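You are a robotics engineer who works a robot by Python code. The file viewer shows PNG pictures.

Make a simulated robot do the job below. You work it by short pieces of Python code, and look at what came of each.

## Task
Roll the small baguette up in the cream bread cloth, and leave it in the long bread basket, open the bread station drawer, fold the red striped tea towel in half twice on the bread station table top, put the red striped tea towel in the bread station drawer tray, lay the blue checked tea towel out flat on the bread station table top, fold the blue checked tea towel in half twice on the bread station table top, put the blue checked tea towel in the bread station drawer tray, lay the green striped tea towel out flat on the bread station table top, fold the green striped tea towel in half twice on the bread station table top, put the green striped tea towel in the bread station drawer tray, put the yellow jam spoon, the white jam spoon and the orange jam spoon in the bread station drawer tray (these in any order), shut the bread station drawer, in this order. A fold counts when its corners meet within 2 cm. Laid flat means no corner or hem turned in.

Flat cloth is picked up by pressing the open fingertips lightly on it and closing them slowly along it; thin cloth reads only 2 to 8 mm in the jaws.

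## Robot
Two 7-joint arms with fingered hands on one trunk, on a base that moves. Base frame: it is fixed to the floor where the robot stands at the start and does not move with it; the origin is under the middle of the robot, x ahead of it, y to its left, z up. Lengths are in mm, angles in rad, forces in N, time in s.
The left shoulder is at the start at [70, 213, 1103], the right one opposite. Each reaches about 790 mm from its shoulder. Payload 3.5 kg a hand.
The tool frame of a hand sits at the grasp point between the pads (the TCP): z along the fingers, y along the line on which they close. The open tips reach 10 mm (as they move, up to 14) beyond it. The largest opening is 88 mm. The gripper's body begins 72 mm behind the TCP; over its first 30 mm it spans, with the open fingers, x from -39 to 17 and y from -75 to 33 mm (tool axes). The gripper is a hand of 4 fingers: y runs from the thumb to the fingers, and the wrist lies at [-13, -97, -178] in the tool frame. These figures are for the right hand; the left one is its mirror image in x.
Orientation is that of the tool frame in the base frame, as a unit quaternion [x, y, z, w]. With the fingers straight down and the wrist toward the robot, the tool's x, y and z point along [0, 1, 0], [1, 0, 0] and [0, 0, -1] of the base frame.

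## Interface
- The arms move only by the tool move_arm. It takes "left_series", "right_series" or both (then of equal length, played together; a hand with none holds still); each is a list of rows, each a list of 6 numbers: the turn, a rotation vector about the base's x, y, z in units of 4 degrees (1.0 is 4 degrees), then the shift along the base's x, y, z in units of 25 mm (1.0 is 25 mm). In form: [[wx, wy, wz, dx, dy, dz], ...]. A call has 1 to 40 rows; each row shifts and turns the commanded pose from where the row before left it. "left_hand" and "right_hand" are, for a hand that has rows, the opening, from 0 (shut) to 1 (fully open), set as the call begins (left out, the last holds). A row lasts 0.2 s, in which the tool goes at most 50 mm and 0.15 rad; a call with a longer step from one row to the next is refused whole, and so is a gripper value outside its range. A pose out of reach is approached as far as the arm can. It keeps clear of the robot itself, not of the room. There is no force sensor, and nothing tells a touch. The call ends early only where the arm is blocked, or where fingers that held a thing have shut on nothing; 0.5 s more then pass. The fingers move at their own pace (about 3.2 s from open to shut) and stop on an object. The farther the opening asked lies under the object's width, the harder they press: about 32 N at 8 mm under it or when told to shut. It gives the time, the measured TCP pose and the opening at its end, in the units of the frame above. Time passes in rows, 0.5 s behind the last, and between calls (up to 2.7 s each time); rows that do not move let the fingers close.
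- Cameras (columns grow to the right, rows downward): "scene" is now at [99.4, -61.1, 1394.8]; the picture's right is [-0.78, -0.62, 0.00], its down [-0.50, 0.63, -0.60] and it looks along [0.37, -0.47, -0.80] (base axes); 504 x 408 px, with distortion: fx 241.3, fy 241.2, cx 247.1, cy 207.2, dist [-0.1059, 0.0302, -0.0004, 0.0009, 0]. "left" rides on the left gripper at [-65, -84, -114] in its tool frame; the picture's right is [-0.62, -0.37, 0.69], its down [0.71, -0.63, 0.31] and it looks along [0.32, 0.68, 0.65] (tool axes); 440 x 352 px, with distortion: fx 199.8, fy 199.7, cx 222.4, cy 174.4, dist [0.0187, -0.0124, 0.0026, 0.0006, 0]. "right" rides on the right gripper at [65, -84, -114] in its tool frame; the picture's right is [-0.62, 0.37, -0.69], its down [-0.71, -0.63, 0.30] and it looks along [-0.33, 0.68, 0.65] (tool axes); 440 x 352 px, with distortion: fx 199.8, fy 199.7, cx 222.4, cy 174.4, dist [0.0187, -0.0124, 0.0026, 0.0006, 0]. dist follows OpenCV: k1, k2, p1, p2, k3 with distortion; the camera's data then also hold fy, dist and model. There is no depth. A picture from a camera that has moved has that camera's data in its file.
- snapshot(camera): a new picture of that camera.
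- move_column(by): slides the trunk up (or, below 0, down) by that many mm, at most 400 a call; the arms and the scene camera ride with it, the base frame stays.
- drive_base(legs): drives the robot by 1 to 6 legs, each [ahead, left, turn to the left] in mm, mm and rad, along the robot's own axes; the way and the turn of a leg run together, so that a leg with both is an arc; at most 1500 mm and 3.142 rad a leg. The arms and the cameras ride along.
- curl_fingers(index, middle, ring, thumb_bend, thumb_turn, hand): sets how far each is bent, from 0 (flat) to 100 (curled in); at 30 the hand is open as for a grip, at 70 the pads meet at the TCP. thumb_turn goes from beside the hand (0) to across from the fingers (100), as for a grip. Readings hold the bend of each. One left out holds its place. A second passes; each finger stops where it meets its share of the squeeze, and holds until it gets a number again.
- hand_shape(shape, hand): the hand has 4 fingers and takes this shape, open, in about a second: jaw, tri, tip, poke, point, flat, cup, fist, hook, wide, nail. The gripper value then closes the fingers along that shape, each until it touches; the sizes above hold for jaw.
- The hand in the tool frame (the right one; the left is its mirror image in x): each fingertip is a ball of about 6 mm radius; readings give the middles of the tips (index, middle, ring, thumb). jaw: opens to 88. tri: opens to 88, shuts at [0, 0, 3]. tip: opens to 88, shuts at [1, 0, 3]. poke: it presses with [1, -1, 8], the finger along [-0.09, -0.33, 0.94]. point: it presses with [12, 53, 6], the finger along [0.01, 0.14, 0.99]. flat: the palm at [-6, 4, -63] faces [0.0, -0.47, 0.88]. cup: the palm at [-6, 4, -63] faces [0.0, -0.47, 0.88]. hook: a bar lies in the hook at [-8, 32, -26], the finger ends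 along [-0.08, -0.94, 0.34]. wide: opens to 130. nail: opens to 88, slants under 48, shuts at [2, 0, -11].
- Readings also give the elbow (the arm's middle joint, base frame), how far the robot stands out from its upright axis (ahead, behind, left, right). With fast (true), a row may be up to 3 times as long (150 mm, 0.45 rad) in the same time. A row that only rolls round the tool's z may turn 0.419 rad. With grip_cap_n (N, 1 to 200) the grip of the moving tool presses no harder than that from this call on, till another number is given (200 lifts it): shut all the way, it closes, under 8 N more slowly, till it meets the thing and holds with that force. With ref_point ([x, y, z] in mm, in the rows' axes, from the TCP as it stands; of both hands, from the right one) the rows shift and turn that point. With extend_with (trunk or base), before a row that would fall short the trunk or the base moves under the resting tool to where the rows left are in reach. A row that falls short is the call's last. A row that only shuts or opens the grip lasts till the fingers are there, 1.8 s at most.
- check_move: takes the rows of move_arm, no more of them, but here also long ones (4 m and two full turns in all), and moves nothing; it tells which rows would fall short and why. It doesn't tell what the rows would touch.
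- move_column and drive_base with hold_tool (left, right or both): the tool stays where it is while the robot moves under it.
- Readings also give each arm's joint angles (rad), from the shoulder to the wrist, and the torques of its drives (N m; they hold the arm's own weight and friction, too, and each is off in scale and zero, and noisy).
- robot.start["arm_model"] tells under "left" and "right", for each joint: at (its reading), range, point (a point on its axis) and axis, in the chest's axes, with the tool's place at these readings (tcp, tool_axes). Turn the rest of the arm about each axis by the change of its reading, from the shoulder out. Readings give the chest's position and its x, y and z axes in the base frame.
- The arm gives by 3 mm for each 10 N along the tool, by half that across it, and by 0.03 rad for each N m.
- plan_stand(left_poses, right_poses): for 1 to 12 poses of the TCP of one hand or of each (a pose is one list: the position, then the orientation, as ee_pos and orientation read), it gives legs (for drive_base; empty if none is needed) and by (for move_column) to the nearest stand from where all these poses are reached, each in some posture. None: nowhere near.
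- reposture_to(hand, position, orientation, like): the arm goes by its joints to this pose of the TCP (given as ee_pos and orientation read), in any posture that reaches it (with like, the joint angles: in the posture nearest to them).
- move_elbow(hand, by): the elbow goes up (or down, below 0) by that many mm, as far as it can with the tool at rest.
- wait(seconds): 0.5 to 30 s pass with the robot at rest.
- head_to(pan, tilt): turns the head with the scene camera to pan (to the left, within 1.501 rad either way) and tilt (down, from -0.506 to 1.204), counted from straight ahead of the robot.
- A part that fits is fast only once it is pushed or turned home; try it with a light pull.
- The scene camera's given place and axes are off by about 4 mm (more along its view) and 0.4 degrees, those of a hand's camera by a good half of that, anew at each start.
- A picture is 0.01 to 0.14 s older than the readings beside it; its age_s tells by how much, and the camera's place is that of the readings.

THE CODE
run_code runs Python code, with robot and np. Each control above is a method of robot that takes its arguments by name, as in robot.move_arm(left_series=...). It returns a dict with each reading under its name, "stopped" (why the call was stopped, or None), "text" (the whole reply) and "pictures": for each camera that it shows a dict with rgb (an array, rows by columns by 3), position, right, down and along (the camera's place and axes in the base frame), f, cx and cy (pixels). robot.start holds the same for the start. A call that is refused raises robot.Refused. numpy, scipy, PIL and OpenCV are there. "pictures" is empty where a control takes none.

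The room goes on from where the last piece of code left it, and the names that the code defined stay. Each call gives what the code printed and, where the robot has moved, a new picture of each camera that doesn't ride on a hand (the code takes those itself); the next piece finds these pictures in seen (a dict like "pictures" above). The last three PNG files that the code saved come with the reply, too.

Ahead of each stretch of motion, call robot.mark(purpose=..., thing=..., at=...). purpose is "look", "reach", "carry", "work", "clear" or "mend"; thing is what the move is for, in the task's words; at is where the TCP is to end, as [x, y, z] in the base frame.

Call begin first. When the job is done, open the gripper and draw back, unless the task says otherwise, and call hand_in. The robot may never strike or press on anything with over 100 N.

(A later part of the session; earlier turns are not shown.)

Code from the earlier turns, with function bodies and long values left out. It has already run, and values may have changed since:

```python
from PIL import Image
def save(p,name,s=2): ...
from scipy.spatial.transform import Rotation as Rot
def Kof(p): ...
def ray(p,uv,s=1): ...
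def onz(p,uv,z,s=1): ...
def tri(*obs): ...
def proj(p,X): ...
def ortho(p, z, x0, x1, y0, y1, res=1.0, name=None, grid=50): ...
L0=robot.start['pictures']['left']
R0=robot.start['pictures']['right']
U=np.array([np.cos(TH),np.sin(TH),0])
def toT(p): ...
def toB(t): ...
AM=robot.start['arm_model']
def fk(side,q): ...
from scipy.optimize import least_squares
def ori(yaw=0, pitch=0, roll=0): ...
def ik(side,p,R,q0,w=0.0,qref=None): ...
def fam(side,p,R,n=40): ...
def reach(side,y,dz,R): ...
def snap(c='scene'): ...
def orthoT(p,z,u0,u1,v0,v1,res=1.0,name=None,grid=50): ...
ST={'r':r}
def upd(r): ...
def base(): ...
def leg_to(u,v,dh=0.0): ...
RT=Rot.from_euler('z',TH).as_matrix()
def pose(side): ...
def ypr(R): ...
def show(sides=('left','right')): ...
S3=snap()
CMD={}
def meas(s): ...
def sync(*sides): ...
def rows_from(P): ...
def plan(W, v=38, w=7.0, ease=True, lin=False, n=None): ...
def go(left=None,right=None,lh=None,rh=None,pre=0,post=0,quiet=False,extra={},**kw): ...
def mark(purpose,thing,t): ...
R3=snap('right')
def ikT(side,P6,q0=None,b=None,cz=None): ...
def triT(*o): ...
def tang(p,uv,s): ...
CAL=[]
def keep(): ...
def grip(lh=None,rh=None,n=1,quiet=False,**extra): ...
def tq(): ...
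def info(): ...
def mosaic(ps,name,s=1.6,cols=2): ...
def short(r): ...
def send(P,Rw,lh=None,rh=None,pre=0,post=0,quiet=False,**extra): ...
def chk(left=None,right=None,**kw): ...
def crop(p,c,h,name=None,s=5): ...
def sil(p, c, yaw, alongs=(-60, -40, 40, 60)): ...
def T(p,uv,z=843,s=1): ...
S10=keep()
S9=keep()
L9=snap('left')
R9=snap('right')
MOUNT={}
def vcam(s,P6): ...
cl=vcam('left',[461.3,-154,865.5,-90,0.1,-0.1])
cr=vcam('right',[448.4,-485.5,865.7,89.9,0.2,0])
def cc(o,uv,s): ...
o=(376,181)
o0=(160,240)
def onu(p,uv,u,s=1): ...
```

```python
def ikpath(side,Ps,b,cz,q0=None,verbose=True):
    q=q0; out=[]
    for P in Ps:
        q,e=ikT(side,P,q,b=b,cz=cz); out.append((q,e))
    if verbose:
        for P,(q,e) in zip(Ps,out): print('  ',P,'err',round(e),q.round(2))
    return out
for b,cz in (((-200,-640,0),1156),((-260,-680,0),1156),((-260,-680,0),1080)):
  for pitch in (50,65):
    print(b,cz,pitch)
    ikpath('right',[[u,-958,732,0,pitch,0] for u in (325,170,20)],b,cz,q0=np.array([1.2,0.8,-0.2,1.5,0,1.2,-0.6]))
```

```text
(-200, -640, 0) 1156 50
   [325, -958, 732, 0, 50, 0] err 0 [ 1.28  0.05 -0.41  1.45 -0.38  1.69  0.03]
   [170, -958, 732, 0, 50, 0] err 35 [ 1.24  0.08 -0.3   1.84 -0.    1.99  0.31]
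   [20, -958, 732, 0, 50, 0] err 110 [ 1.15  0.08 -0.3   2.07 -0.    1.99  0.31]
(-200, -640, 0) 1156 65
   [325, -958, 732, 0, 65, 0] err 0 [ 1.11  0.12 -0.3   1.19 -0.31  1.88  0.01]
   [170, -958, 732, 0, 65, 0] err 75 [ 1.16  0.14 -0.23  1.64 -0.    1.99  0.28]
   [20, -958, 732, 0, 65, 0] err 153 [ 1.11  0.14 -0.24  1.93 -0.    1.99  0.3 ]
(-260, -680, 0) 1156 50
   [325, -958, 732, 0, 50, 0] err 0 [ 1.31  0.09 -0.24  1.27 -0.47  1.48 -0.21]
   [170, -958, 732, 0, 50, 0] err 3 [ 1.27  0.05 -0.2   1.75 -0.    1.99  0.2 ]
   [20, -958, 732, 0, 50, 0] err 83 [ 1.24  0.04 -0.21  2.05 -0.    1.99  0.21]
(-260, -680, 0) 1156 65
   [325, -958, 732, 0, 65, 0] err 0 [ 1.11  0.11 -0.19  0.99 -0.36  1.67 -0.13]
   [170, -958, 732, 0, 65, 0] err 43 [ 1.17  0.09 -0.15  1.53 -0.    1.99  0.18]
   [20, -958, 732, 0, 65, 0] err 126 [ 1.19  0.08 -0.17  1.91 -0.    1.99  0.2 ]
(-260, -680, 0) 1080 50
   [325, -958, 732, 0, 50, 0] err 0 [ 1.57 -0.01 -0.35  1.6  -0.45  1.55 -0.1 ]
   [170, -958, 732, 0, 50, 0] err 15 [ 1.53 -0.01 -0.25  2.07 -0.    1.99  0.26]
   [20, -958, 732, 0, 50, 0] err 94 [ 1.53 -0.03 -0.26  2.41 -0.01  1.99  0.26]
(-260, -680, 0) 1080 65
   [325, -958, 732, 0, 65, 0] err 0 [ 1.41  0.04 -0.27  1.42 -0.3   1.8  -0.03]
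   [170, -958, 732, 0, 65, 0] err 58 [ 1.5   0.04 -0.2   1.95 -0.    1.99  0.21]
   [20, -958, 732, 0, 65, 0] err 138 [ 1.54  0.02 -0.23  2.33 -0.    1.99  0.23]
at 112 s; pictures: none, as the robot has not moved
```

```python
def relpose(P6,b,cz):
    Rb=Rot.from_euler('z',b[2]).as_matrix()
    return Rb.T@(np.array(P6[:3],float)-np.array([b[0]+4,b[1]-3,cz])),Rb.T@ori(*P6[3:])
def margin(side,q):
    rg=np.array(AM[side]['range']); return np.minimum(q-rg[:,0],rg[:,1]-q).min()
def best(side,P6,b,cz,n=16):
    p,R=relpose(P6,b,cz); F=fam(side,p,R,n)
    if not F: return None
    el,q=max(F,key=lambda a:margin(side,a[1])); return round(margin(side,q),2),q.round(2),el.round()
for b,cz in (((-200,-640,0),1156),((-200,-640,0),1260),((-150,-600,0),1220)):
    print(b,cz)
    for u in (325,170,20): print('  ',u,best('right',[u,-958,732,0,50,0],b,cz))
```

```text
(-200, -640, 0) 1156
   325 (np.float64(0.31), array([ 1.28,  0.1 , -0.14,  1.43,  0.55,  1.7 ,  0.71]), array([ 341., -245., -110.]))
   170 (np.float64(0.22), array([ 2.75,  2.27, -0.84,  1.69, -1.08, -0.16, -2.35]), array([   7., -424., -196.]))
   20 (np.float64(0.08), array([ 2.16,  2.49, -0.42,  1.76, -0.97, -0.59, -2.44]), array([-118., -381., -156.]))
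(-200, -640, 0) 1260
   325 (np.float64(0.58), array([ 0.78,  0.29, -0.06,  0.61, -0.74,  1.31, -0.48]), array([ 247., -297., -219.]))
   170 (np.float64(0.19), array([-0.26, -0.04, -2.37,  1.1 ,  0.91, -0.52,  2.72]), array([  12., -219., -290.]))
   20 (np.float64(0.11), array([-0.61, -0.  , -2.46,  1.14,  0.95, -0.85,  2.73]), array([ -81., -229., -255.]))
(-150, -600, 0) 1220
   325 (np.float64(0.38), array([ 0.14,  0.71,  1.92,  0.98, -1.09, -0.13, -1.9 ]), array([ 113., -382., -237.]))
   170 (np.float64(0.03), array([-0.47, -0.01, -2.39,  1.37,  0.83, -0.56,  2.97]), array([ -46., -229., -272.]))
   20 (np.float64(0.02), array([-0.58, -0.02, -2.03,  1.09,  1.44, -0.67,  2.56]), array([ -83., -230., -254.]))
at 112 s; pictures: none, as the robot has not moved
```

```python
for b,cz in (((-250,-680,0),1230),((-290,-720,0),1200),((-300,-720,0),1240)):
  for pitch in (45,):
    print(b,cz,pitch)
    ikpath('right',[[u,-958,732,0,pitch,0] for u in (325,220,120,70,20)],b,cz,q0=np.array([1.0,0.3,-0.2,1.0,-0.5,1.3,-0.4]))
print('flipped')
for b,cz in (((-150,-600,0),1156),((-50,-520,0),1156)):
    for u in (325,170,20): print(b,u,best('right',[u,-958,732,180,-70,0],b,cz))
```

```text
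(-250, -680, 0) 1230 45
   [325, -958, 732, 0, 45, 0] err 0 [ 1.08  0.19 -0.08  0.94 -0.52  1.27 -0.36]
   [220, -958, 732, 0, 45, 0] err 0 [ 1.07  0.05 -0.33  1.32 -0.61  1.69 -0.27]
   [120, -958, 732, 0, 45, 0] err 0 [ 1.    0.04 -0.23  1.55 -0.16  1.99  0.09]
   [70, -958, 732, 0, 45, 0] err 26 [ 0.98  0.07 -0.17  1.63 -0.    1.99  0.19]
   [20, -958, 732, 0, 45, 0] err 50 [ 0.94  0.07 -0.17  1.68 -0.    1.99  0.19]
(-290, -720, 0) 1200 45
   [325, -958, 732, 0, 45, 0] err 0 [ 1.19  0.16  0.03  0.99 -0.44  1.2  -0.41]
   [220, -958, 732, 0, 45, 0] err 0 [ 1.23  0.02 -0.22  1.41 -0.54  1.62 -0.32]
   [120, -958, 732, 0, 45, 0] err 0 [ 1.13 -0.1  -0.32  1.65 -0.51  1.96 -0.19]
   [70, -958, 732, 0, 45, 0] err 17 [ 1.14  0.02 -0.09  1.76 -0.    1.99  0.1 ]
   [20, -958, 732, 0, 45, 0] err 43 [ 1.12  0.02 -0.1   1.85 -0.    1.99  0.1 ]
(-300, -720, 0) 1240 45
   [325, -958, 732, 0, 45, 0] err 0 [ 0.96  0.13  0.08  0.59 -0.3   1.03 -0.27]
   [220, -958, 732, 0, 45, 0] err 0 [ 1.08  0.08 -0.12  1.15 -0.51  1.5  -0.36]
   [120, -958, 732, 0, 45, 0] err 0 [ 1.02 -0.03 -0.27  1.42 -0.52  1.85 -0.26]
   [70, -958, 732, 0, 45, 0] err 0 [ 0.96 -0.05 -0.26  1.51 -0.41  1.99 -0.17]
   [20, -958, 732, 0, 45, 0] err 23 [ 0.95  0.03 -0.08  1.6  -0.    1.99  0.09]
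flipped
(-150, -600, 0) 325 (np.float64(0.69), array([0.92, 1.23, 1.46, 1.82, 0.29, 0.56, 1.77]), array([ 167., -479.,  -77.]))
(-150, -600, 0) 170 (np.float64(0.36), array([ 1.59,  1.02, -0.1 ,  2.16, -0.8 ,  0.73,  1.62]), array([ 219., -464.,  -25.]))
(-150, -600, 0) 20 (np.float64(0.29), array([-0.15,  1.44,  1.34,  2.22, -1.12,  0.43,  0.91]), array([  51., -500.,  -63.]))
(-50, -520, 0) 325 (np.float64(0.59), array([ 1.57,  1.51,  0.5 ,  1.92, -0.08,  0.38,  1.6 ]), array([ 100., -505.,  -24.]))
(-50, -520, 0) 170 (np.float64(0.45), array([-0.42,  1.65,  1.84,  2.06, -0.77,  0.32,  1.3 ]), array([  73., -507.,   -6.]))
(-50, -520, 0) 20 (np.float64(0.15), array([ 2.6 ,  1.7 , -1.74,  1.88, -1.32,  0.14,  1.15]), array([  29., -500.,  -54.]))
at 112 s; pictures: none, as the robot has not moved
```

```python
mark("reach","bread station drawer",[335,-872,941])
upd(robot.drive_base(legs=[leg_to(-90,-545)])); sync(); show()
S11=keep();R11=snap('right');save(S11,'s.png',2);save(R11,'right.png',2)
```

```text
t 115.2 stopped None base [ -93.19 -546.09    0.  ] chest z 1156.6
  left [ 461.  -387.6 1019.1] ypr [-9.8 -0.   0.2] gap 77.7 bend [35.0, 34.0, 35.0, 35.0, 98.0] elbow [ 182. -186. 1314.] q [ 2.3   0.6   0.9   1.85  0.86  0.06 -0.52]
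  right [ 332.3 -877.2  939.8] ypr [30.3  0.1  0.1] gap 34.0 bend [56.0, 93.0, 95.0, 55.0, 100.0] elbow [   13. -1053.  1161.] q [ 1.83  1.55  1.4   2.12  0.99 -0.01 -1.51]
at 115 s; pictures: scene, s.png, right.png
```

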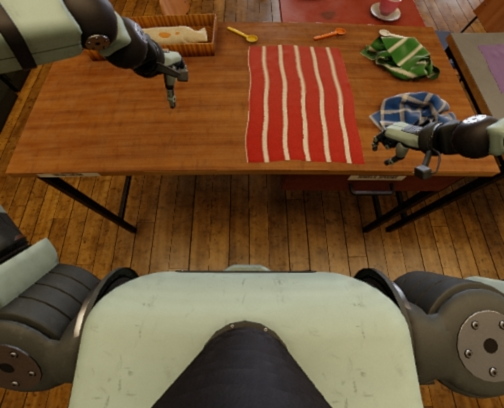

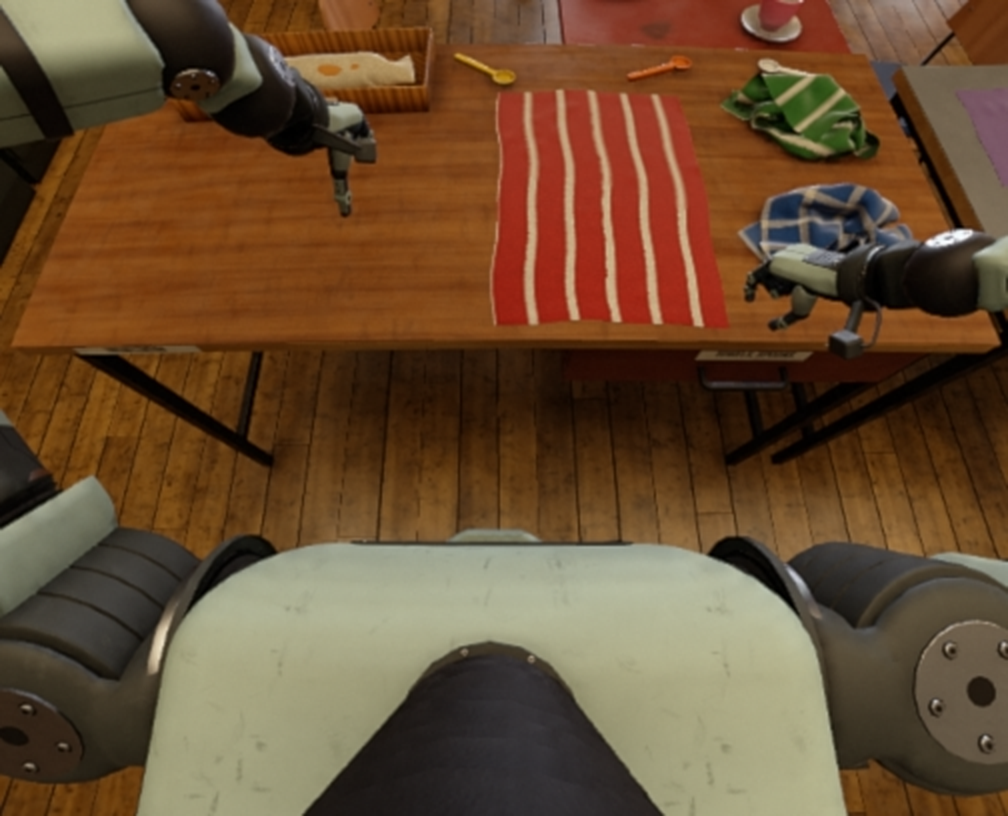

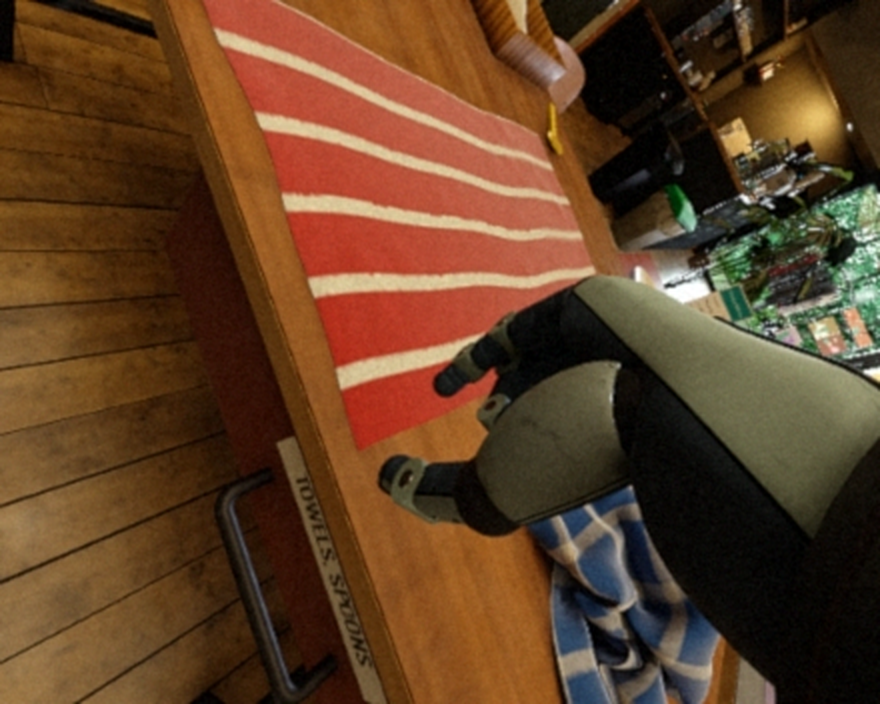

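```python
def px(p,t): return proj(p,toB(np.array(t,float)))[0][0]
a=orthoT(S11,843,330,950,-950,-500,0.6);b=orthoT(R11,843,330,950,-950,-500,0.6);Image.fromarray(np.hstack([a,b])).save('o1.png')
orthoT(S10,843,450,850,-560,-60,0.5,'o2.png');
crop(S11,(372,185),40,'c.png',12);
```

```text
at 115 s; pictures: o1.png, o2.png, c.png
```

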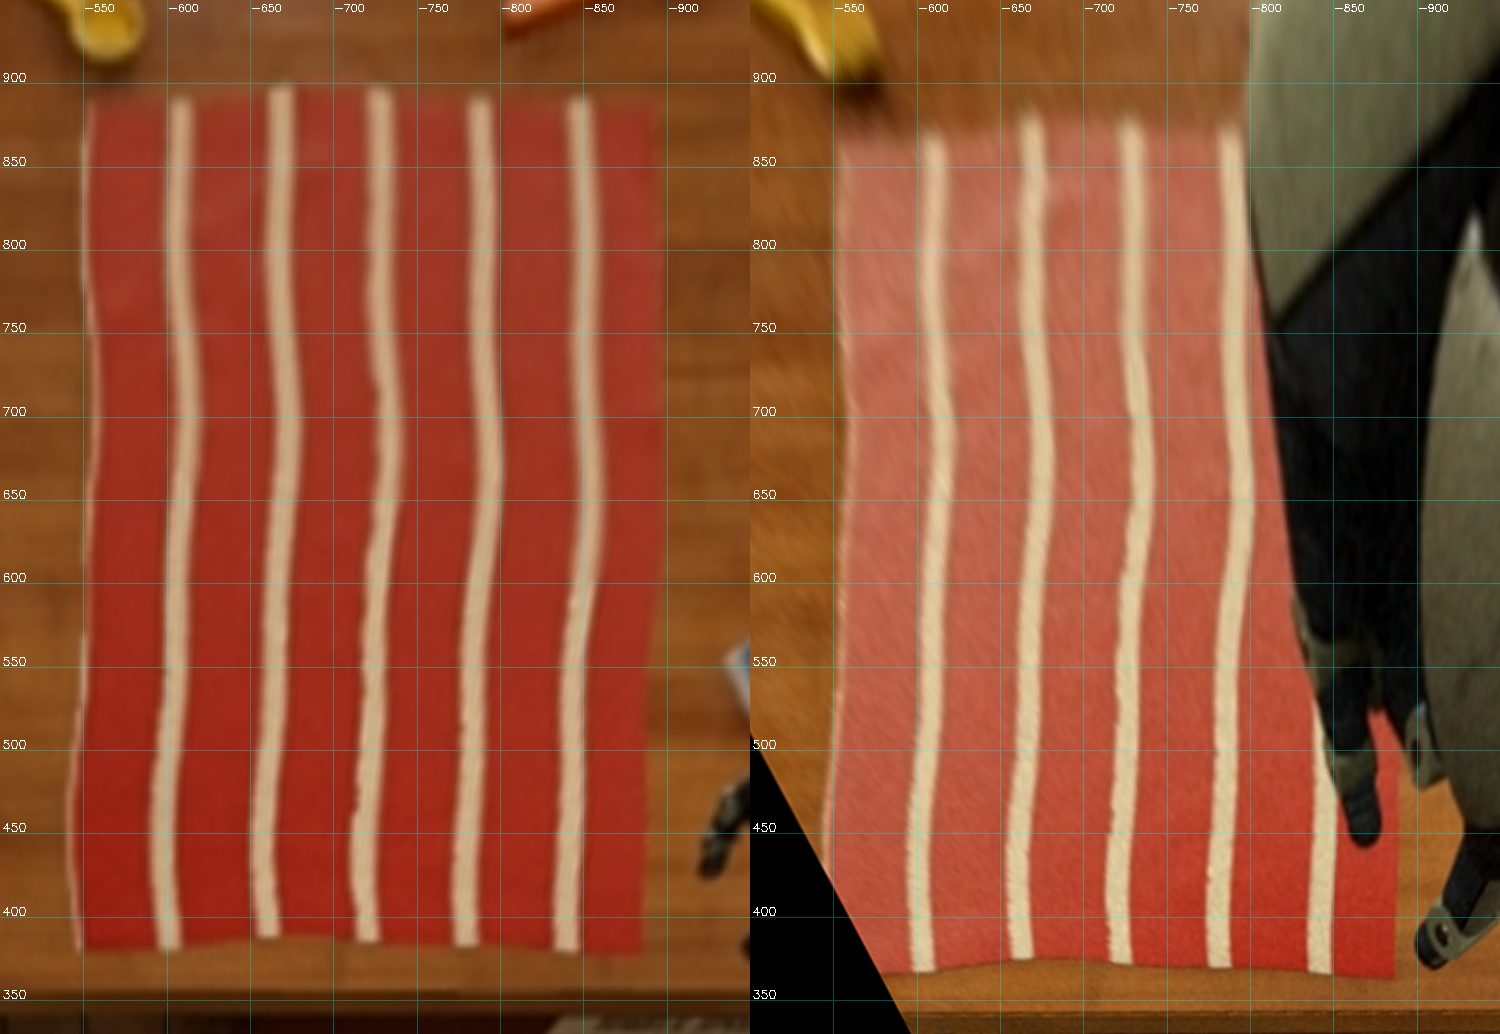

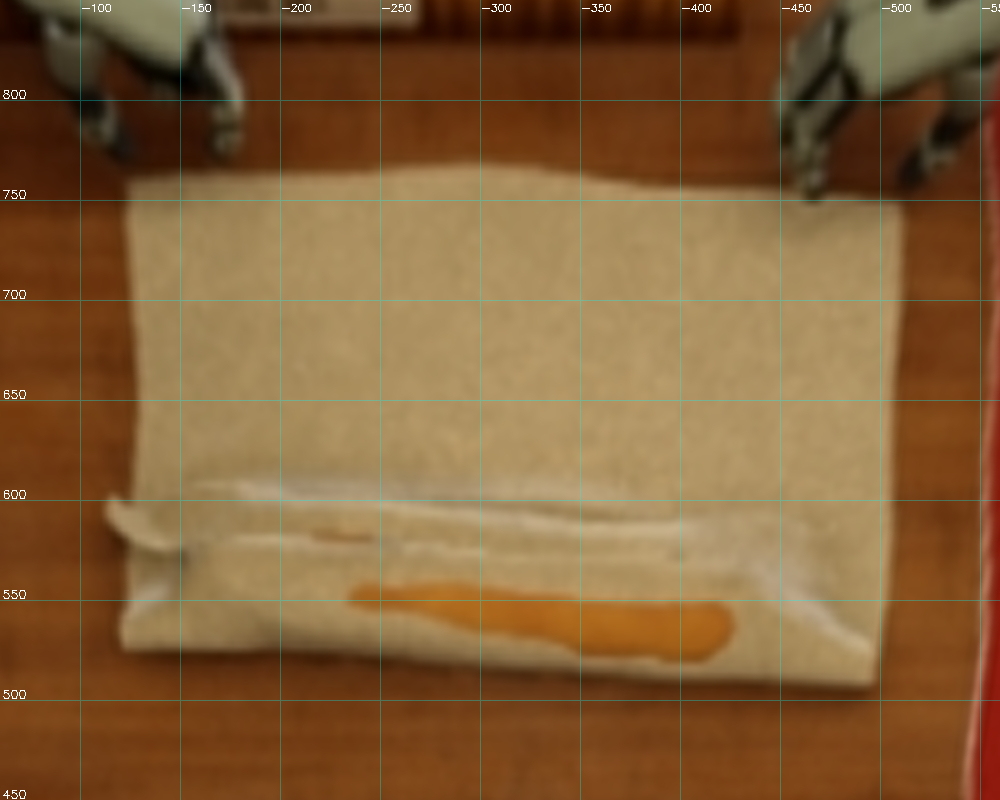

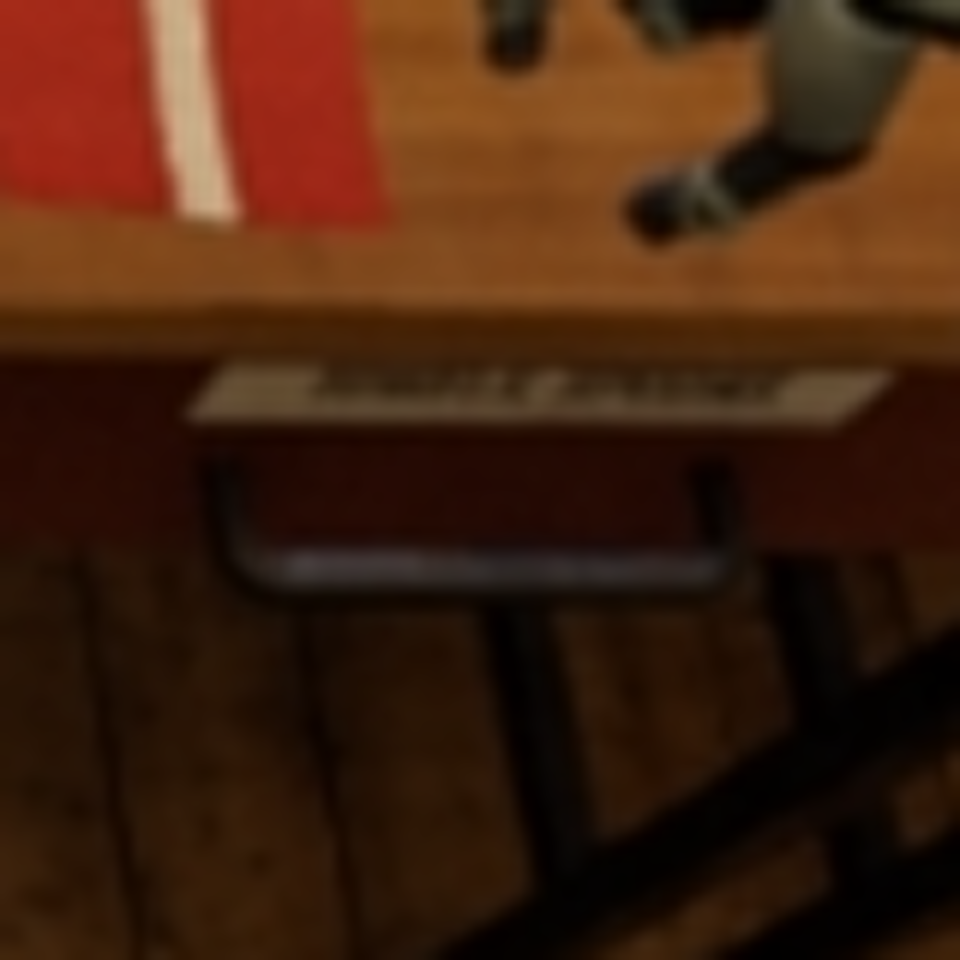

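```python
def corr(p,x):
    q=dict(p); B=np.array([p['right'],p['down'],p['along']]).T
    B2=B@Rot.from_rotvec(x[:3]).as_matrix()
    q['right'],q['down'],q['along']=B2.T; q['position']=np.array(p['position'])+B@x[3:6]; return q
def tipT(r,s,i):
    R=Rot.from_quat(r[s+'_orientation']).as_matrix(); return toT(np.array(r[s+'_ee_pos'])+R@np.array(r[s+'_fingertips'][i]))
r11=CAL[-1][1]; o=(332,145)
C=[(S3,px(S3,[391,-110,843]),[383,-115,843]),(S3,px(S3,[389,-496,843]),[380,-499,843]),
   (S10,px(S10,[760,-123,843]),[749,-127,843]),(S10,px(S10,[748,-512,843]),[738,-514,843]),
   (S11,px(S11,[378,-886,843]),[364,-886,843]),(S11,px(S11,[380,-601,843]),[368,-603,843]),(S11,px(S11,[889,-607,843]),[872,-609,843]),
   (S11,cc(o,(662,208),12),tipT(r11,'right',3)),(S11,cc(o,(514,38),12),tipT(r11,'right',0)),(S11,(172.3,104.5),tipT(r11,'left',3))]
def f(x): 
    return np.r_[np.concatenate([(px(corr(p,x),t)-np.array(uv))/0.8 for p,uv,t in C]),x[:3]/0.007,x[3:]/4]
sol=least_squares(f,np.zeros(6),x_scale=[.01]*3+[4]*3); XC=sol.x
print(np.degrees(XC[:3]),XC[3:]); print((f(XC)[:20]*0.8).reshape(-1,2).T)
_snap=lambda c='scene': robot.snapshot(camera=c)['pictures'][c]
def snap(c='scene'):
    p=_snap(c); return corr(p,XC) if c=='scene' else p
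def keep(): return snap()
S=corr(S11,XC)
for a,b in [((226,500),(245,570)),((292,692),(722,572)),((268,476),(222,465)),((330,665),(712,468)),((278,444),(188,420))]:
    print(triT((R11,a,2),(S,cc(o,b,12),1)))
print('front',onu(R11,(166,245),347,2),onu(S,(565,378),347,2),onu(S,(878,382),347,2),onu(S,(915,355),347,2))
```

```text
[-0.27  0.03  0.2 ] [1.88 6.04 0.28]
[[ 0.8   0.72 -0.06  0.08  0.06 -0.11 -0.49 -0.06 -0.16 -0.6 ]
 [-0.26 -0.41 -0.09 -0.71  0.57  0.3  -0.2   0.28  1.26 -0.35]]
(array([ 326. , -889.4,  728.4]), [1.9, 1.9])
(array([  327.9, -1028. ,   725.5]), [1.1, 1.1])
(array([ 355.9, -886. ,  732.1]), [1.5, 1.5])
(array([  356.8, -1030.1,   729.3]), [2.1, 2.1])
(array([ 357.7, -866.2,  758. ]), [0.1, 0.1])
front [ 347.  -681.5  705.7] [ 347.  -664.7  712.7] [  347.  -1225.    698.3] [  347.  -1209.1   800.2]
at 115 s; pictures: none, as the robot has not moved
```

```python
W=dict(right=[[270,-920,920,-40,-15,0],[235,-950,830,-125,-45,0],[265,-953,753,-180,-70,0]])
chk(**W,w=8)
def chk_long(side,Ps,nper=4):
    K=[CMD[side]]+[np.array(p,float) for p in Ps]; P=[K[0]]
    for a,b in zip(K[:-1],K[1:]):
        P+= [a+(b-a)*k/nper for k in range(1,nper+1)]
    t=robot.check_move(**{side+'_series':rows_from(np.array(P))})['text']
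    print('\n'.join(l for l in t.split('\n') if 'fingertips at' not in l))
chk_long('right',W['right']+[[331,-953,728,-180,-70,0],[180,-953,728,-180,-70,0],[20,-953,728,-180,-70,0]],6)
```

```text
29 rows: every row is in reach
every row is in reach
at 115 s; pictures: scene
```

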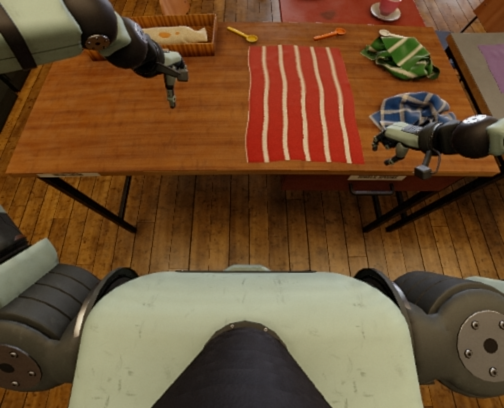

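```python
mark("reach","bread station drawer",[331,-962,728])
upd(robot.hand_shape(shape='jaw',hand='right')); sync()
W=dict(right=[[270,-920,920,-40,-15,0],[235,-955,830,-125,-45,0],[265,-962,753,-180,-70,0]])
go(**W,rh=0.45,w=8)
R12=snap('right');save(R12,'right.png',2)
```

```text
t 122.5 stopped None base [ -93.19 -546.09    0.  ] chest z 1156.8
  right [ 264.2 -961.7  752.7] ypr [179.4 -69.9  -0.7] gap 39.3 bend [52.0, 53.0, 52.0, 52.0, 100.0] elbow [-132. -992. 1009.] q [2.36 2.27 0.39 2.05 0.65 0.54 1.17]
   err right [ -0.8   0.3  -0.3 359.4   0.1  -0.7]
at 122 s; pictures: scene, right.png
```

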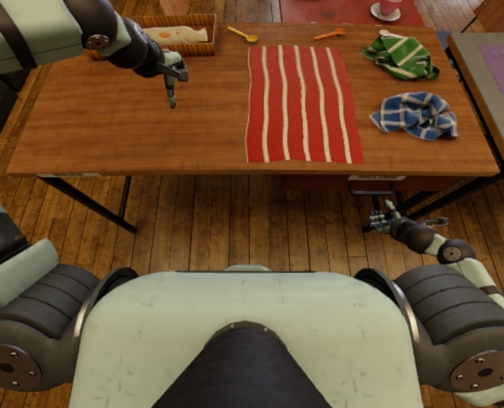

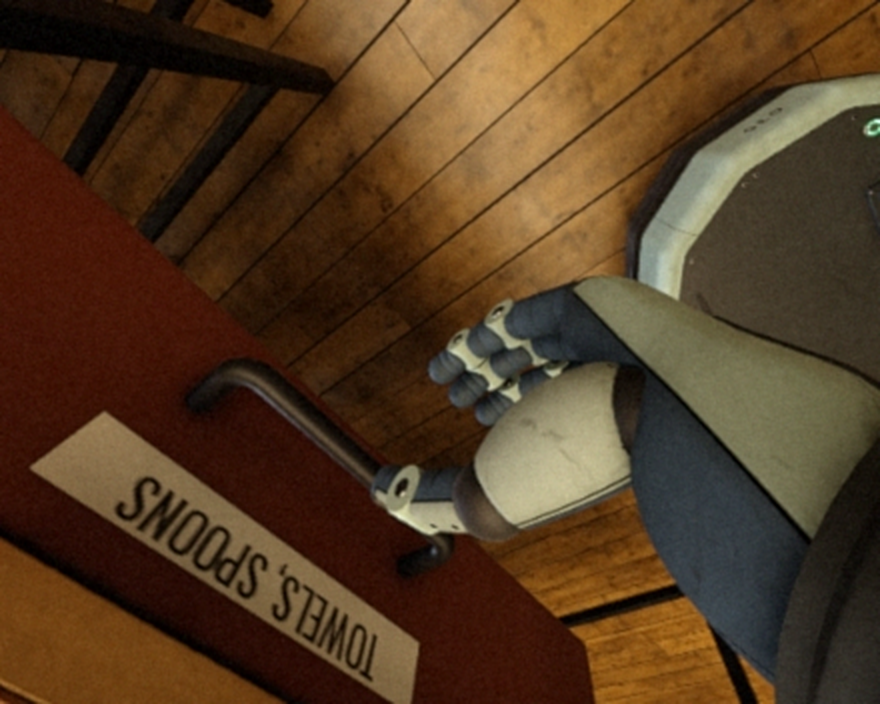

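```python
def meas(s):
    p,R=pose(s); e=ypr(R)
    if s in CMD: e[0]+=360*np.round((CMD[s][3]-e[0])/360)
    return np.r_[p,e]
print(triT((R12,(243,369),2),(R11,(292,692),2),(S,cc(o,(722,572),12),1)),triT((R12,(243,369),2),(R11,(292,692),2)))
print(triT((R12,(198,402),2),(R11,(330,665),2)),triT((R12,(406,568),2),(R11,(268,476),2)))
print('label',triT((R12,(418,643),2),(R11,(278,444),2)),triT((R12,(418,643),2),(S,cc(o,(188,420),12),1)),triT((R12,(105,411),2),(S,cc(o,(840,428),12),1)))
def plane_line(*obs):
    # line along v seen as a point in (u,z) from several rays
    A=[];b=[]
    for p,uv,s in obs:
        o_,d=ray(p,uv,s);o_=toT(o_);d=toT(d);n=np.array([d[2],-d[0]]);n/=np.linalg.norm(n);A.append(n);b.append(n@o_[[0,2]])
    return np.linalg.lstsq(np.array(A),np.array(b),rcond=None)[0]
print('bar',plane_line((R12,(320,432),2),(S,cc(o,(490,572),12),1)),plane_line((R12,(320,432),2),(S,cc(o,(490,572),12),1),(R11,(251,595),2)))
print(onz(R12,(320,432),730,2)@U,onu(R12,(586,645),356,2),onu(R12,(0,107),356,2))
```

```text
(array([  322.8, -1020.3,   736.7]), [2.4, 2.6, 1.0]) (array([  321.7, -1020.4,   737.8]), [2.4, 2.4])
(array([  348.2, -1022. ,   742.4]), [2.4, 2.4]) (array([ 348.7, -884.2,  740.4]), [2.6, 2.6])
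label (array([ 350.7, -864.7,  768. ]), [2.7, 2.7]) (array([ 352.1, -861.4,  766.4]), [1.4, 1.4]) (array([  351.3, -1041.1,   766.7]), [1.3, 1.3])
bar [328.27 726.27] [321.28 734.6 ]
324.58412410239305 [ 356.  -646.6  674.9] [  356.  -1172.7   680.6]
at 122 s; pictures: none, as the robot has not moved
```

```python
go(right=[[328,-958,732,-180,-70,0]],rh=0.36,v=20)
grip(rh=0,grip_cap_n=200)
R13=snap('right')
mark("work","bread station drawer",[130,-958,732])
go(right=[[300,-958,732,-180,-70,0]],v=12)
R14=snap('right');mosaic([R13,R14],'m.png',2)
```

```text
t 123.8 stopped None base [ -93.19 -546.09    0.  ] chest z 1156.5
  right [ 328.  -958.4  731.8] ypr [179.9 -69.8  -0.4] gap 33.0 bend [56.0, 56.0, 55.0, 54.0, 100.0] elbow [ -71. -991.  978.] q [2.72 2.25 0.13 1.85 0.68 0.57 1.16]
   err right [-0.  -0.4 -0.2 -0.1  0.2 -0.4]
t 126.1 stopped None base [ -93.09 -546.08    0.  ] chest z 1156.3
  right [ 329.8 -958.4  731.4] ypr [179.3 -69.9  -0.9] gap 0.0 bend [71.0, 73.0, 71.0, 69.0, 100.0] elbow [ -70. -991.  977.] q [2.73 2.25 0.12 1.85 0.68 0.57 1.16]
   tips [[4.6, 3.2, 2.9], [-8.9, -1.9, 0.8], [-22.5, 4.2, -1.4], [0.1, -2.1, -0.4]] err [ 1.8 -0.4 -0.6 -0.7  0.1 -0.9]
t 127.4 stopped None base [ -93.19 -546.09    0.  ] chest z 1156.3
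  right [ 302.4 -957.9  731.4] ypr [179.1 -70.   -1. ] gap 0.0 bend [70.0, 73.0, 71.0, 69.0, 100.0] elbow [ -96. -992.  988.] q [2.58 2.25 0.19 1.92 0.62 0.56 1.14]
   err right [ 2.4  0.1 -0.6 -0.9  0.  -1. ]
at 128 s; pictures: scene, m.png
```

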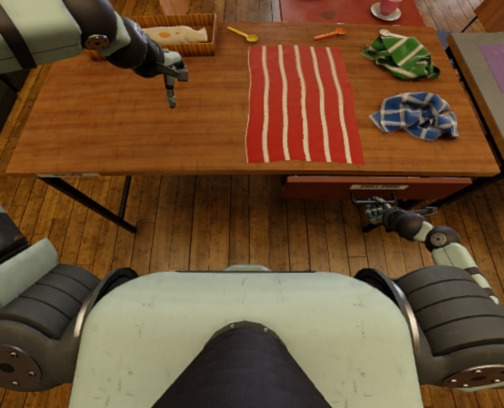

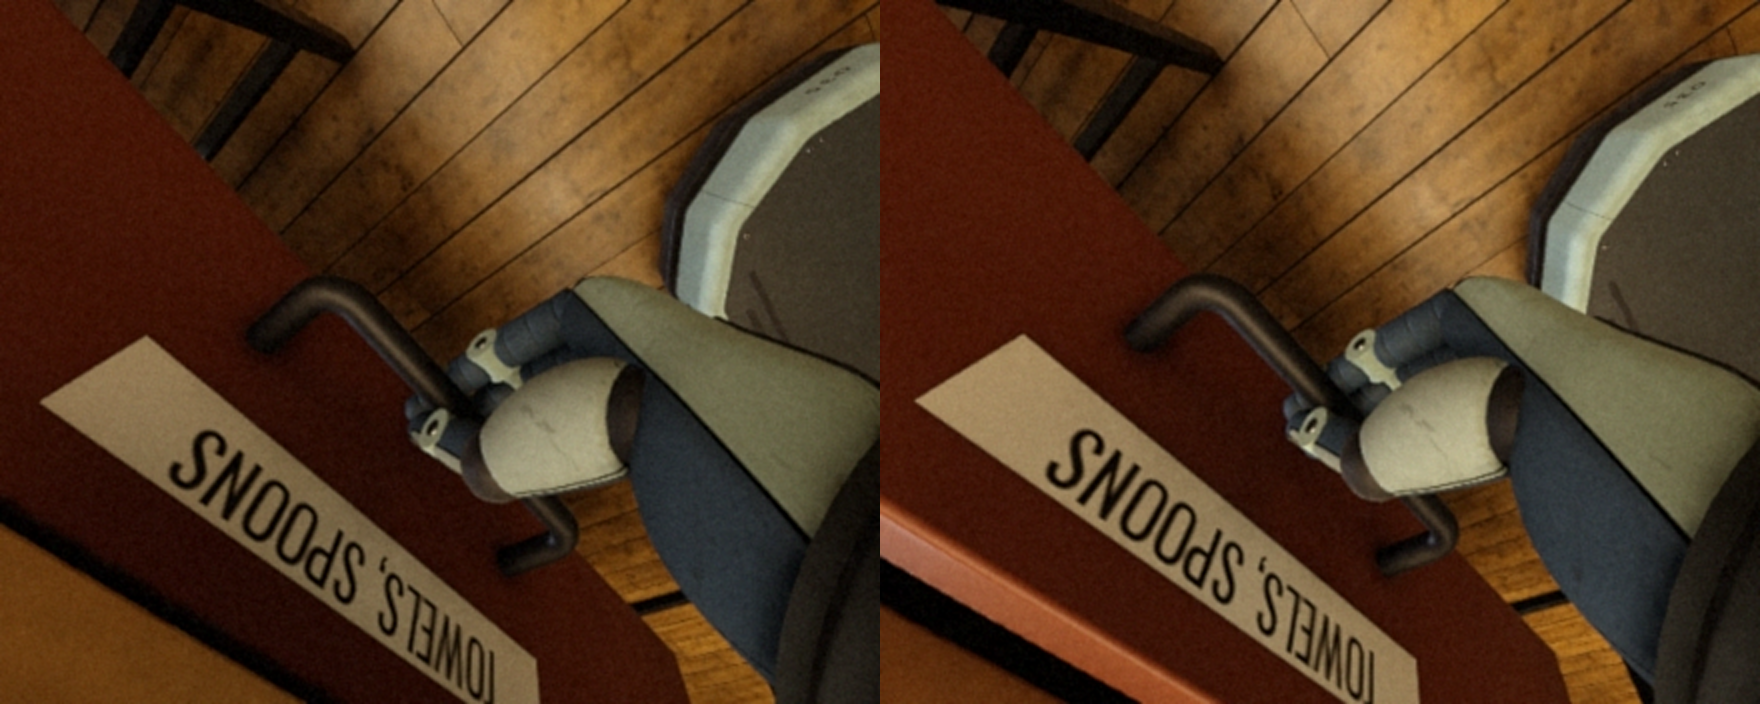

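```python
go(right=[[125,-958,732,-180,-70,0]],v=25)
S12=snap(); save(S12,'s.png',2); crop(S12,(385,215),100,'c.png',5);
```

```text
t 129.5 stopped None base [ -93.19 -546.09    0.  ] chest z 1155.8
  right [ 126.5 -959.2  731.3] ypr [179.2 -70.   -0.9] gap 0.0 bend [70.0, 73.0, 71.0, 70.0, 100.0] elbow [-212. -979. 1096.] q [1.74 2.34 0.4  2.15 0.1  0.3  0.91]
   err right [ 1.5 -1.2 -0.7 -0.8 -0.  -0.9]
at 130 s; pictures: scene, s.png, c.png
```

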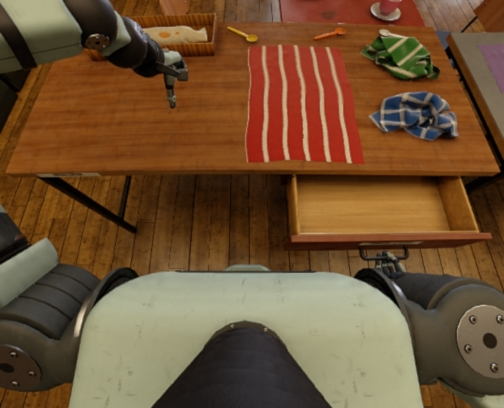

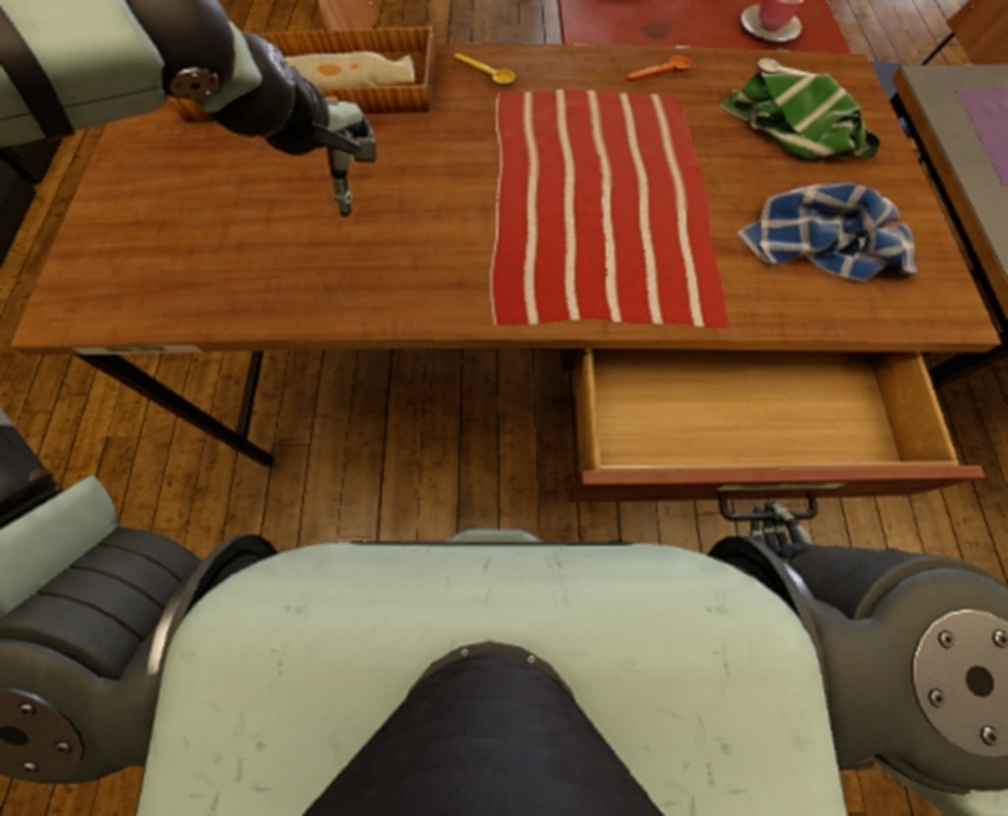

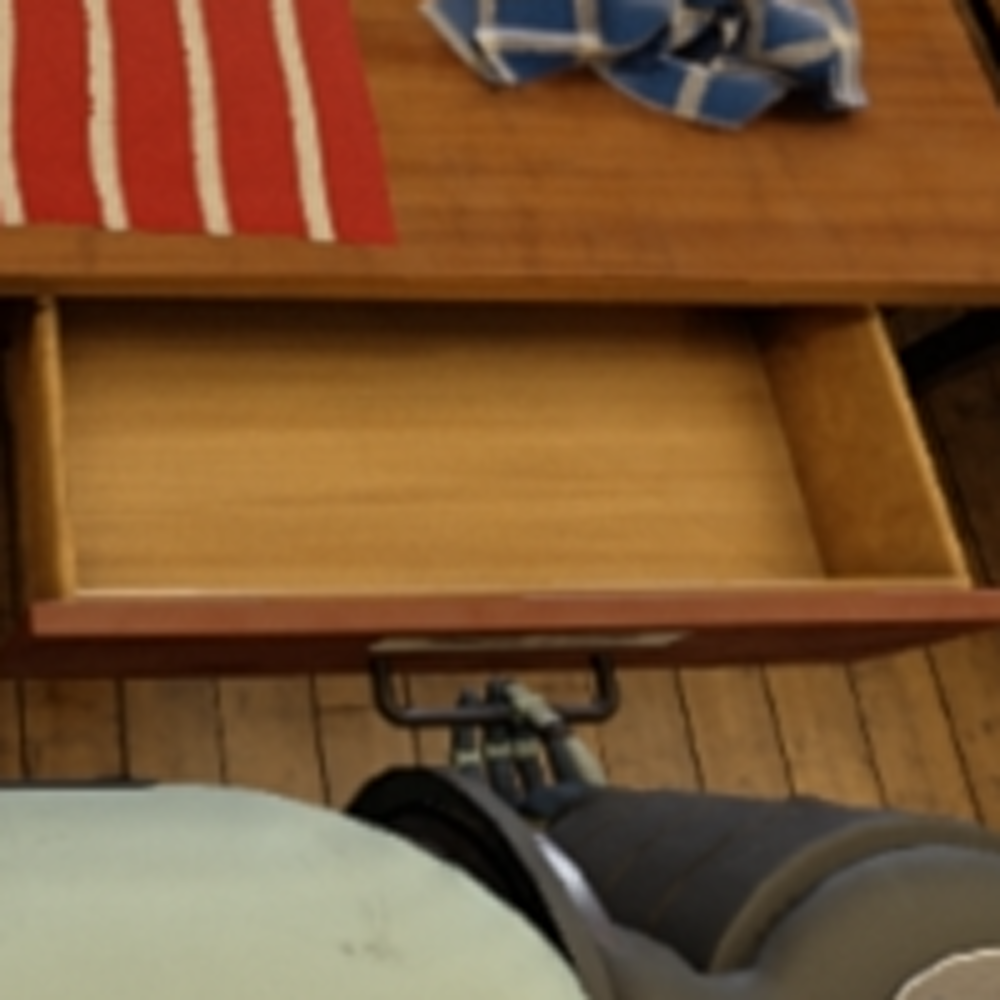

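```python
for u in (108,91,74,57,40,25):
    go(right=[[u,-958,732,-180,-70,0]],v=20,quiet=True)
    e=meas('right')-CMD['right']; print(u,e.round(1),ST['r']['right_finger_gap'])
    if e[0]>4: break
show(['right'])
S12=snap(); crop(S12,(385,215),100,'c.png',5);
```

```text
108 [ 1.5 -0.9 -0.8 -1.   0.  -0.9] 0.0
91 [ 0.9 -1.  -0.9 -0.8 -0.  -0.9] 0.0
74 [ 1.1 -1.  -0.7 -0.8 -0.  -0.9] 0.0
57 [ 1.4 -1.  -0.8 -0.7 -0.1 -0.6] 0.0
40 [ 1.5 -1.3 -0.9 -1.  -0.1 -1. ] 0.0
25 [ 1.4 -1.1 -1.1 -1.  -0.1 -1. ] 0.0
t 133.2 stopped None base [ -93.19 -546.09    0.  ] chest z 1156.0
  right [  26.4 -959.1  730.9] ypr [179.  -70.1  -1. ] gap 0.0 bend [70.0, 73.0, 72.0, 70.0, 100.0] elbow [-223. -978. 1152.] q [ 1.45  2.33  0.25  2.11 -0.27  0.05  0.79]
at 133 s; pictures: scene, c.png
```

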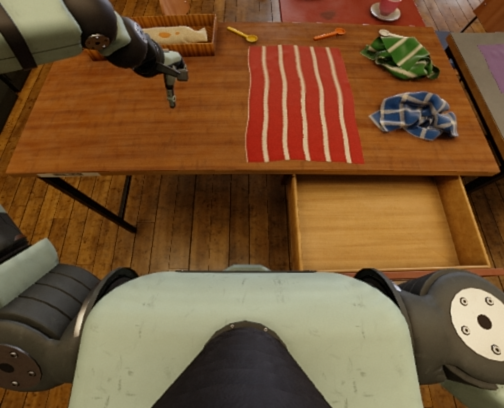

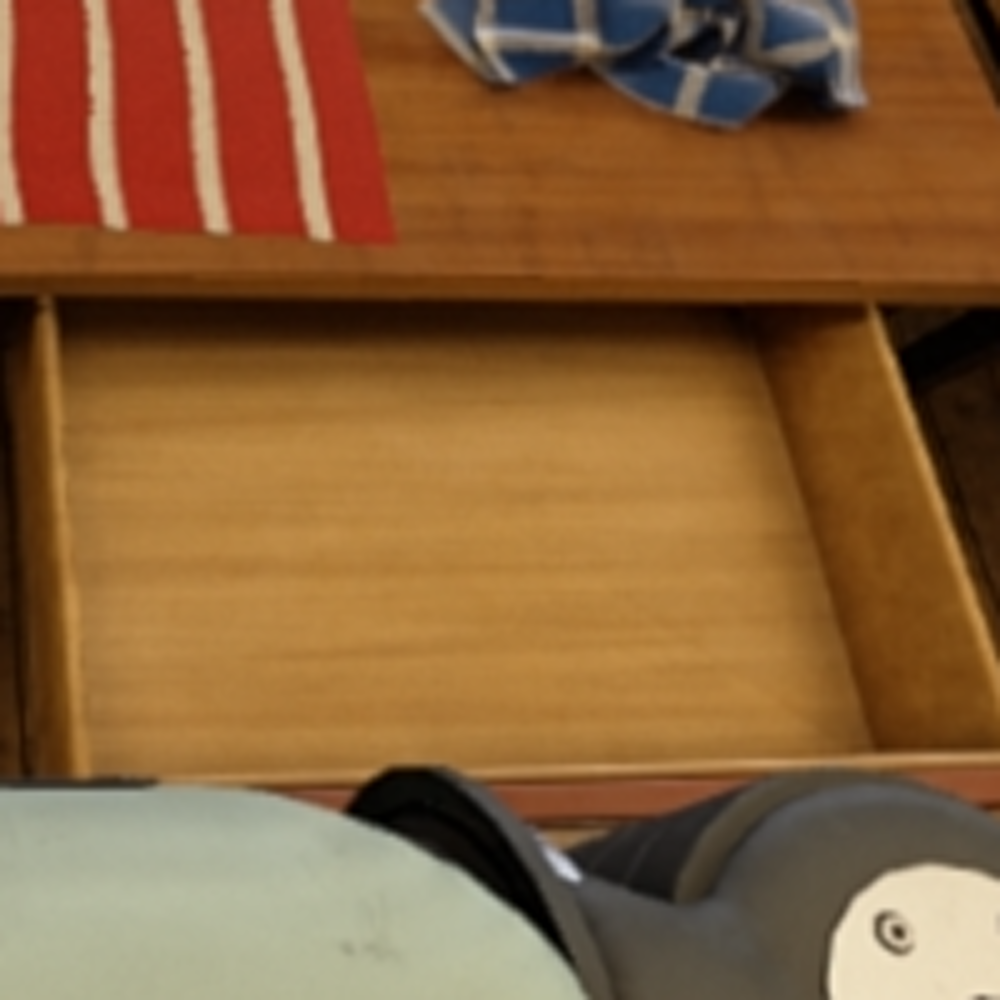

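```python
if chk(right=[[-75,-958,732,-180,-70,0]],v=15):
  for u in (10,-5,-20,-35,-50,-65):
    go(right=[[u,-958,732,-180,-70,0]],v=20,quiet=True)
    e=meas('right')-CMD['right']; print(u,e.round(1),ST['r']['right_finger_gap'])
    if e[0]>3.5: break
show(['right'])
S12=snap(); crop(S12,(385,215),100,'c.png',5);
```

```text
8 rows: every row is in reach
10 [ 1.9 -1.3 -1.1 -1.1 -0.1 -1. ] 0.0
-5 [ 1.9 -1.4 -1.1 -0.9 -0.2 -0.8] 0.0
-20 [ 1.8 -1.5 -0.8 -1.1 -0.2 -1. ] 0.0
-35 [ 1.8 -1.6 -0.8 -1.4 -0.1 -1.3] 0.0
-50 [13.3 -1.4 -0.5 -1.3 -0.7 -1.4] 0.0
t 136.3 stopped None base [ -92.89 -546.04    0.  ] chest z 1154.4
  right [ -36.7 -959.4  731.5] ypr [178.7 -70.7  -1.4] gap 0.0 bend [70.0, 73.0, 71.0, 70.0, 100.0] elbow [-226. -974. 1166.] q [ 1.37  2.33  0.09  2.   -0.47 -0.14  0.76]
at 136 s; pictures: scene, c.png
```

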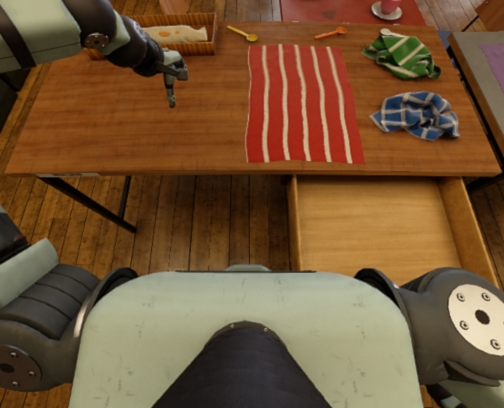

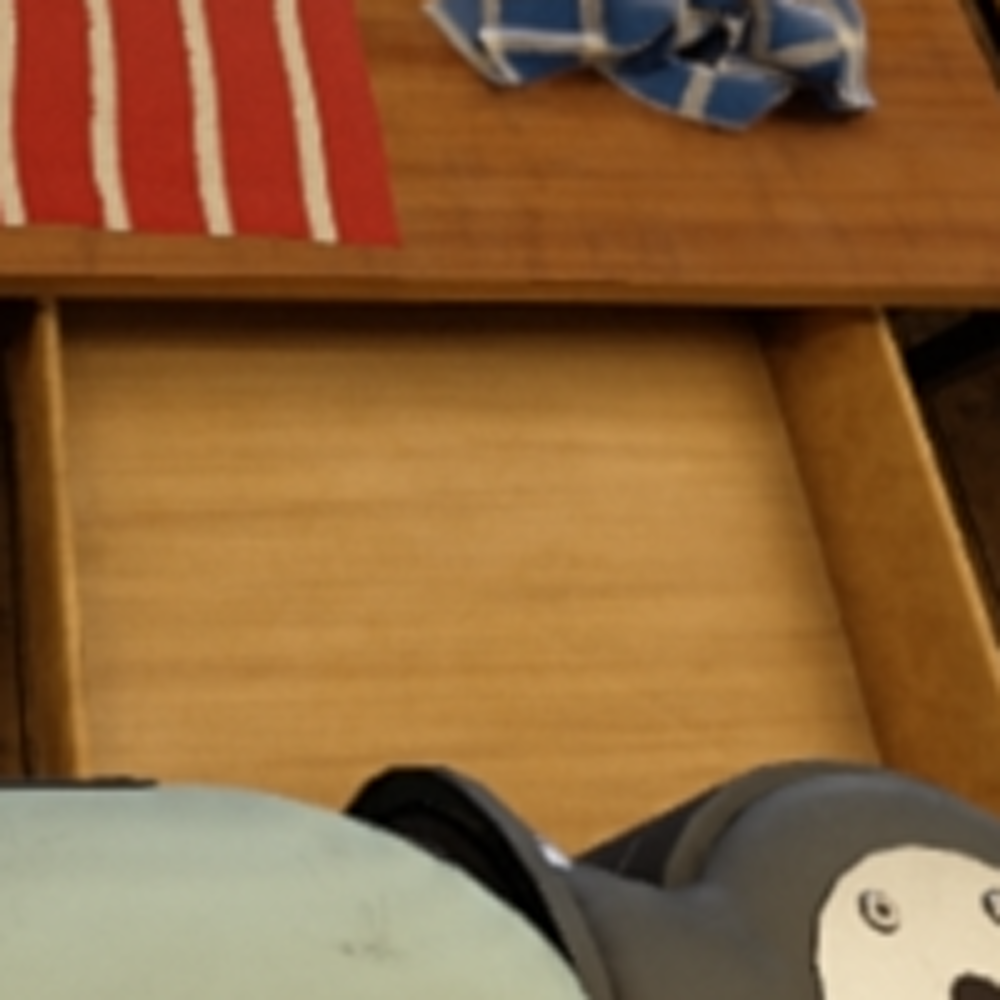

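```python
mark("clear","bread station drawer",[-85,-958,860])
go(right=[[-32,-958,732,-180,-70,0]],v=20,quiet=True)
grip(rh=0.38,quiet=True)
go(right=[[-80,-960,750,-180,-70,0]],v=25,quiet=True)
upd(robot.move_column(by=105)); sync(); show()
W=dict(right=[[20,-1010,880,-150,-55,0],[180,-1020,920,-80,-25,0],[400,-900,960,0,0,0]],left=[[480,-400,1090,-8,0,0],[480,-460,1030,-4,0,0],[450,-560,970,0,0,0]])
chk(**W,w=8)
S=snap()
o=(285,115)
S12b=S
for nm,uv,z in [('left wall top',(45,300),795),('left wall top',(72,770),795),('right wall top',(878,312),795),('right wall top',(990,640),795)]:
    print(nm,T(S12,cc(o,uv,5),z))
for z in (670,690,710): print(z,T(S12,cc(o,(760,335),5),z),T(S12,cc(o,(880,750),5),z))
```

```text
t 141.7 stopped None base [ -93.19 -546.09    0.  ] chest z 1261.8
  left [ 460.5 -387.3 1123.1] ypr [-9.8 -0.1  0.2] gap 77.7 bend [35.0, 34.0, 35.0, 35.0, 98.0] elbow [ 183. -187. 1418.] q [ 2.29  0.59  0.9   1.84  0.86  0.06 -0.52]
  right [ -80.4 -960.1  855.1] ypr [179.3 -69.9  -0.6] gap 34.4 bend [55.0, 55.0, 55.0, 54.0, 100.0] elbow [-225. -974. 1293.] q [ 1.28  2.33  0.03  1.97 -0.58 -0.23  0.77]
26 rows: every row is in reach
left wall top [ 354.8 -687.6  795. ]
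left wall top [  82.8 -682.8  795. ]
right wall top [  351.2 -1221.4   795. ]
right wall top [  141.4 -1221.    795. ]
670 [  397.7 -1250.6   670. ] [   95.  -1249.2   670. ]
690 [  387.6 -1232.    690. ] [   92.8 -1230.7   690. ]
710 [  377.4 -1213.5   710. ] [   90.7 -1212.2   710. ]
at 142 s; pictures: scene
```

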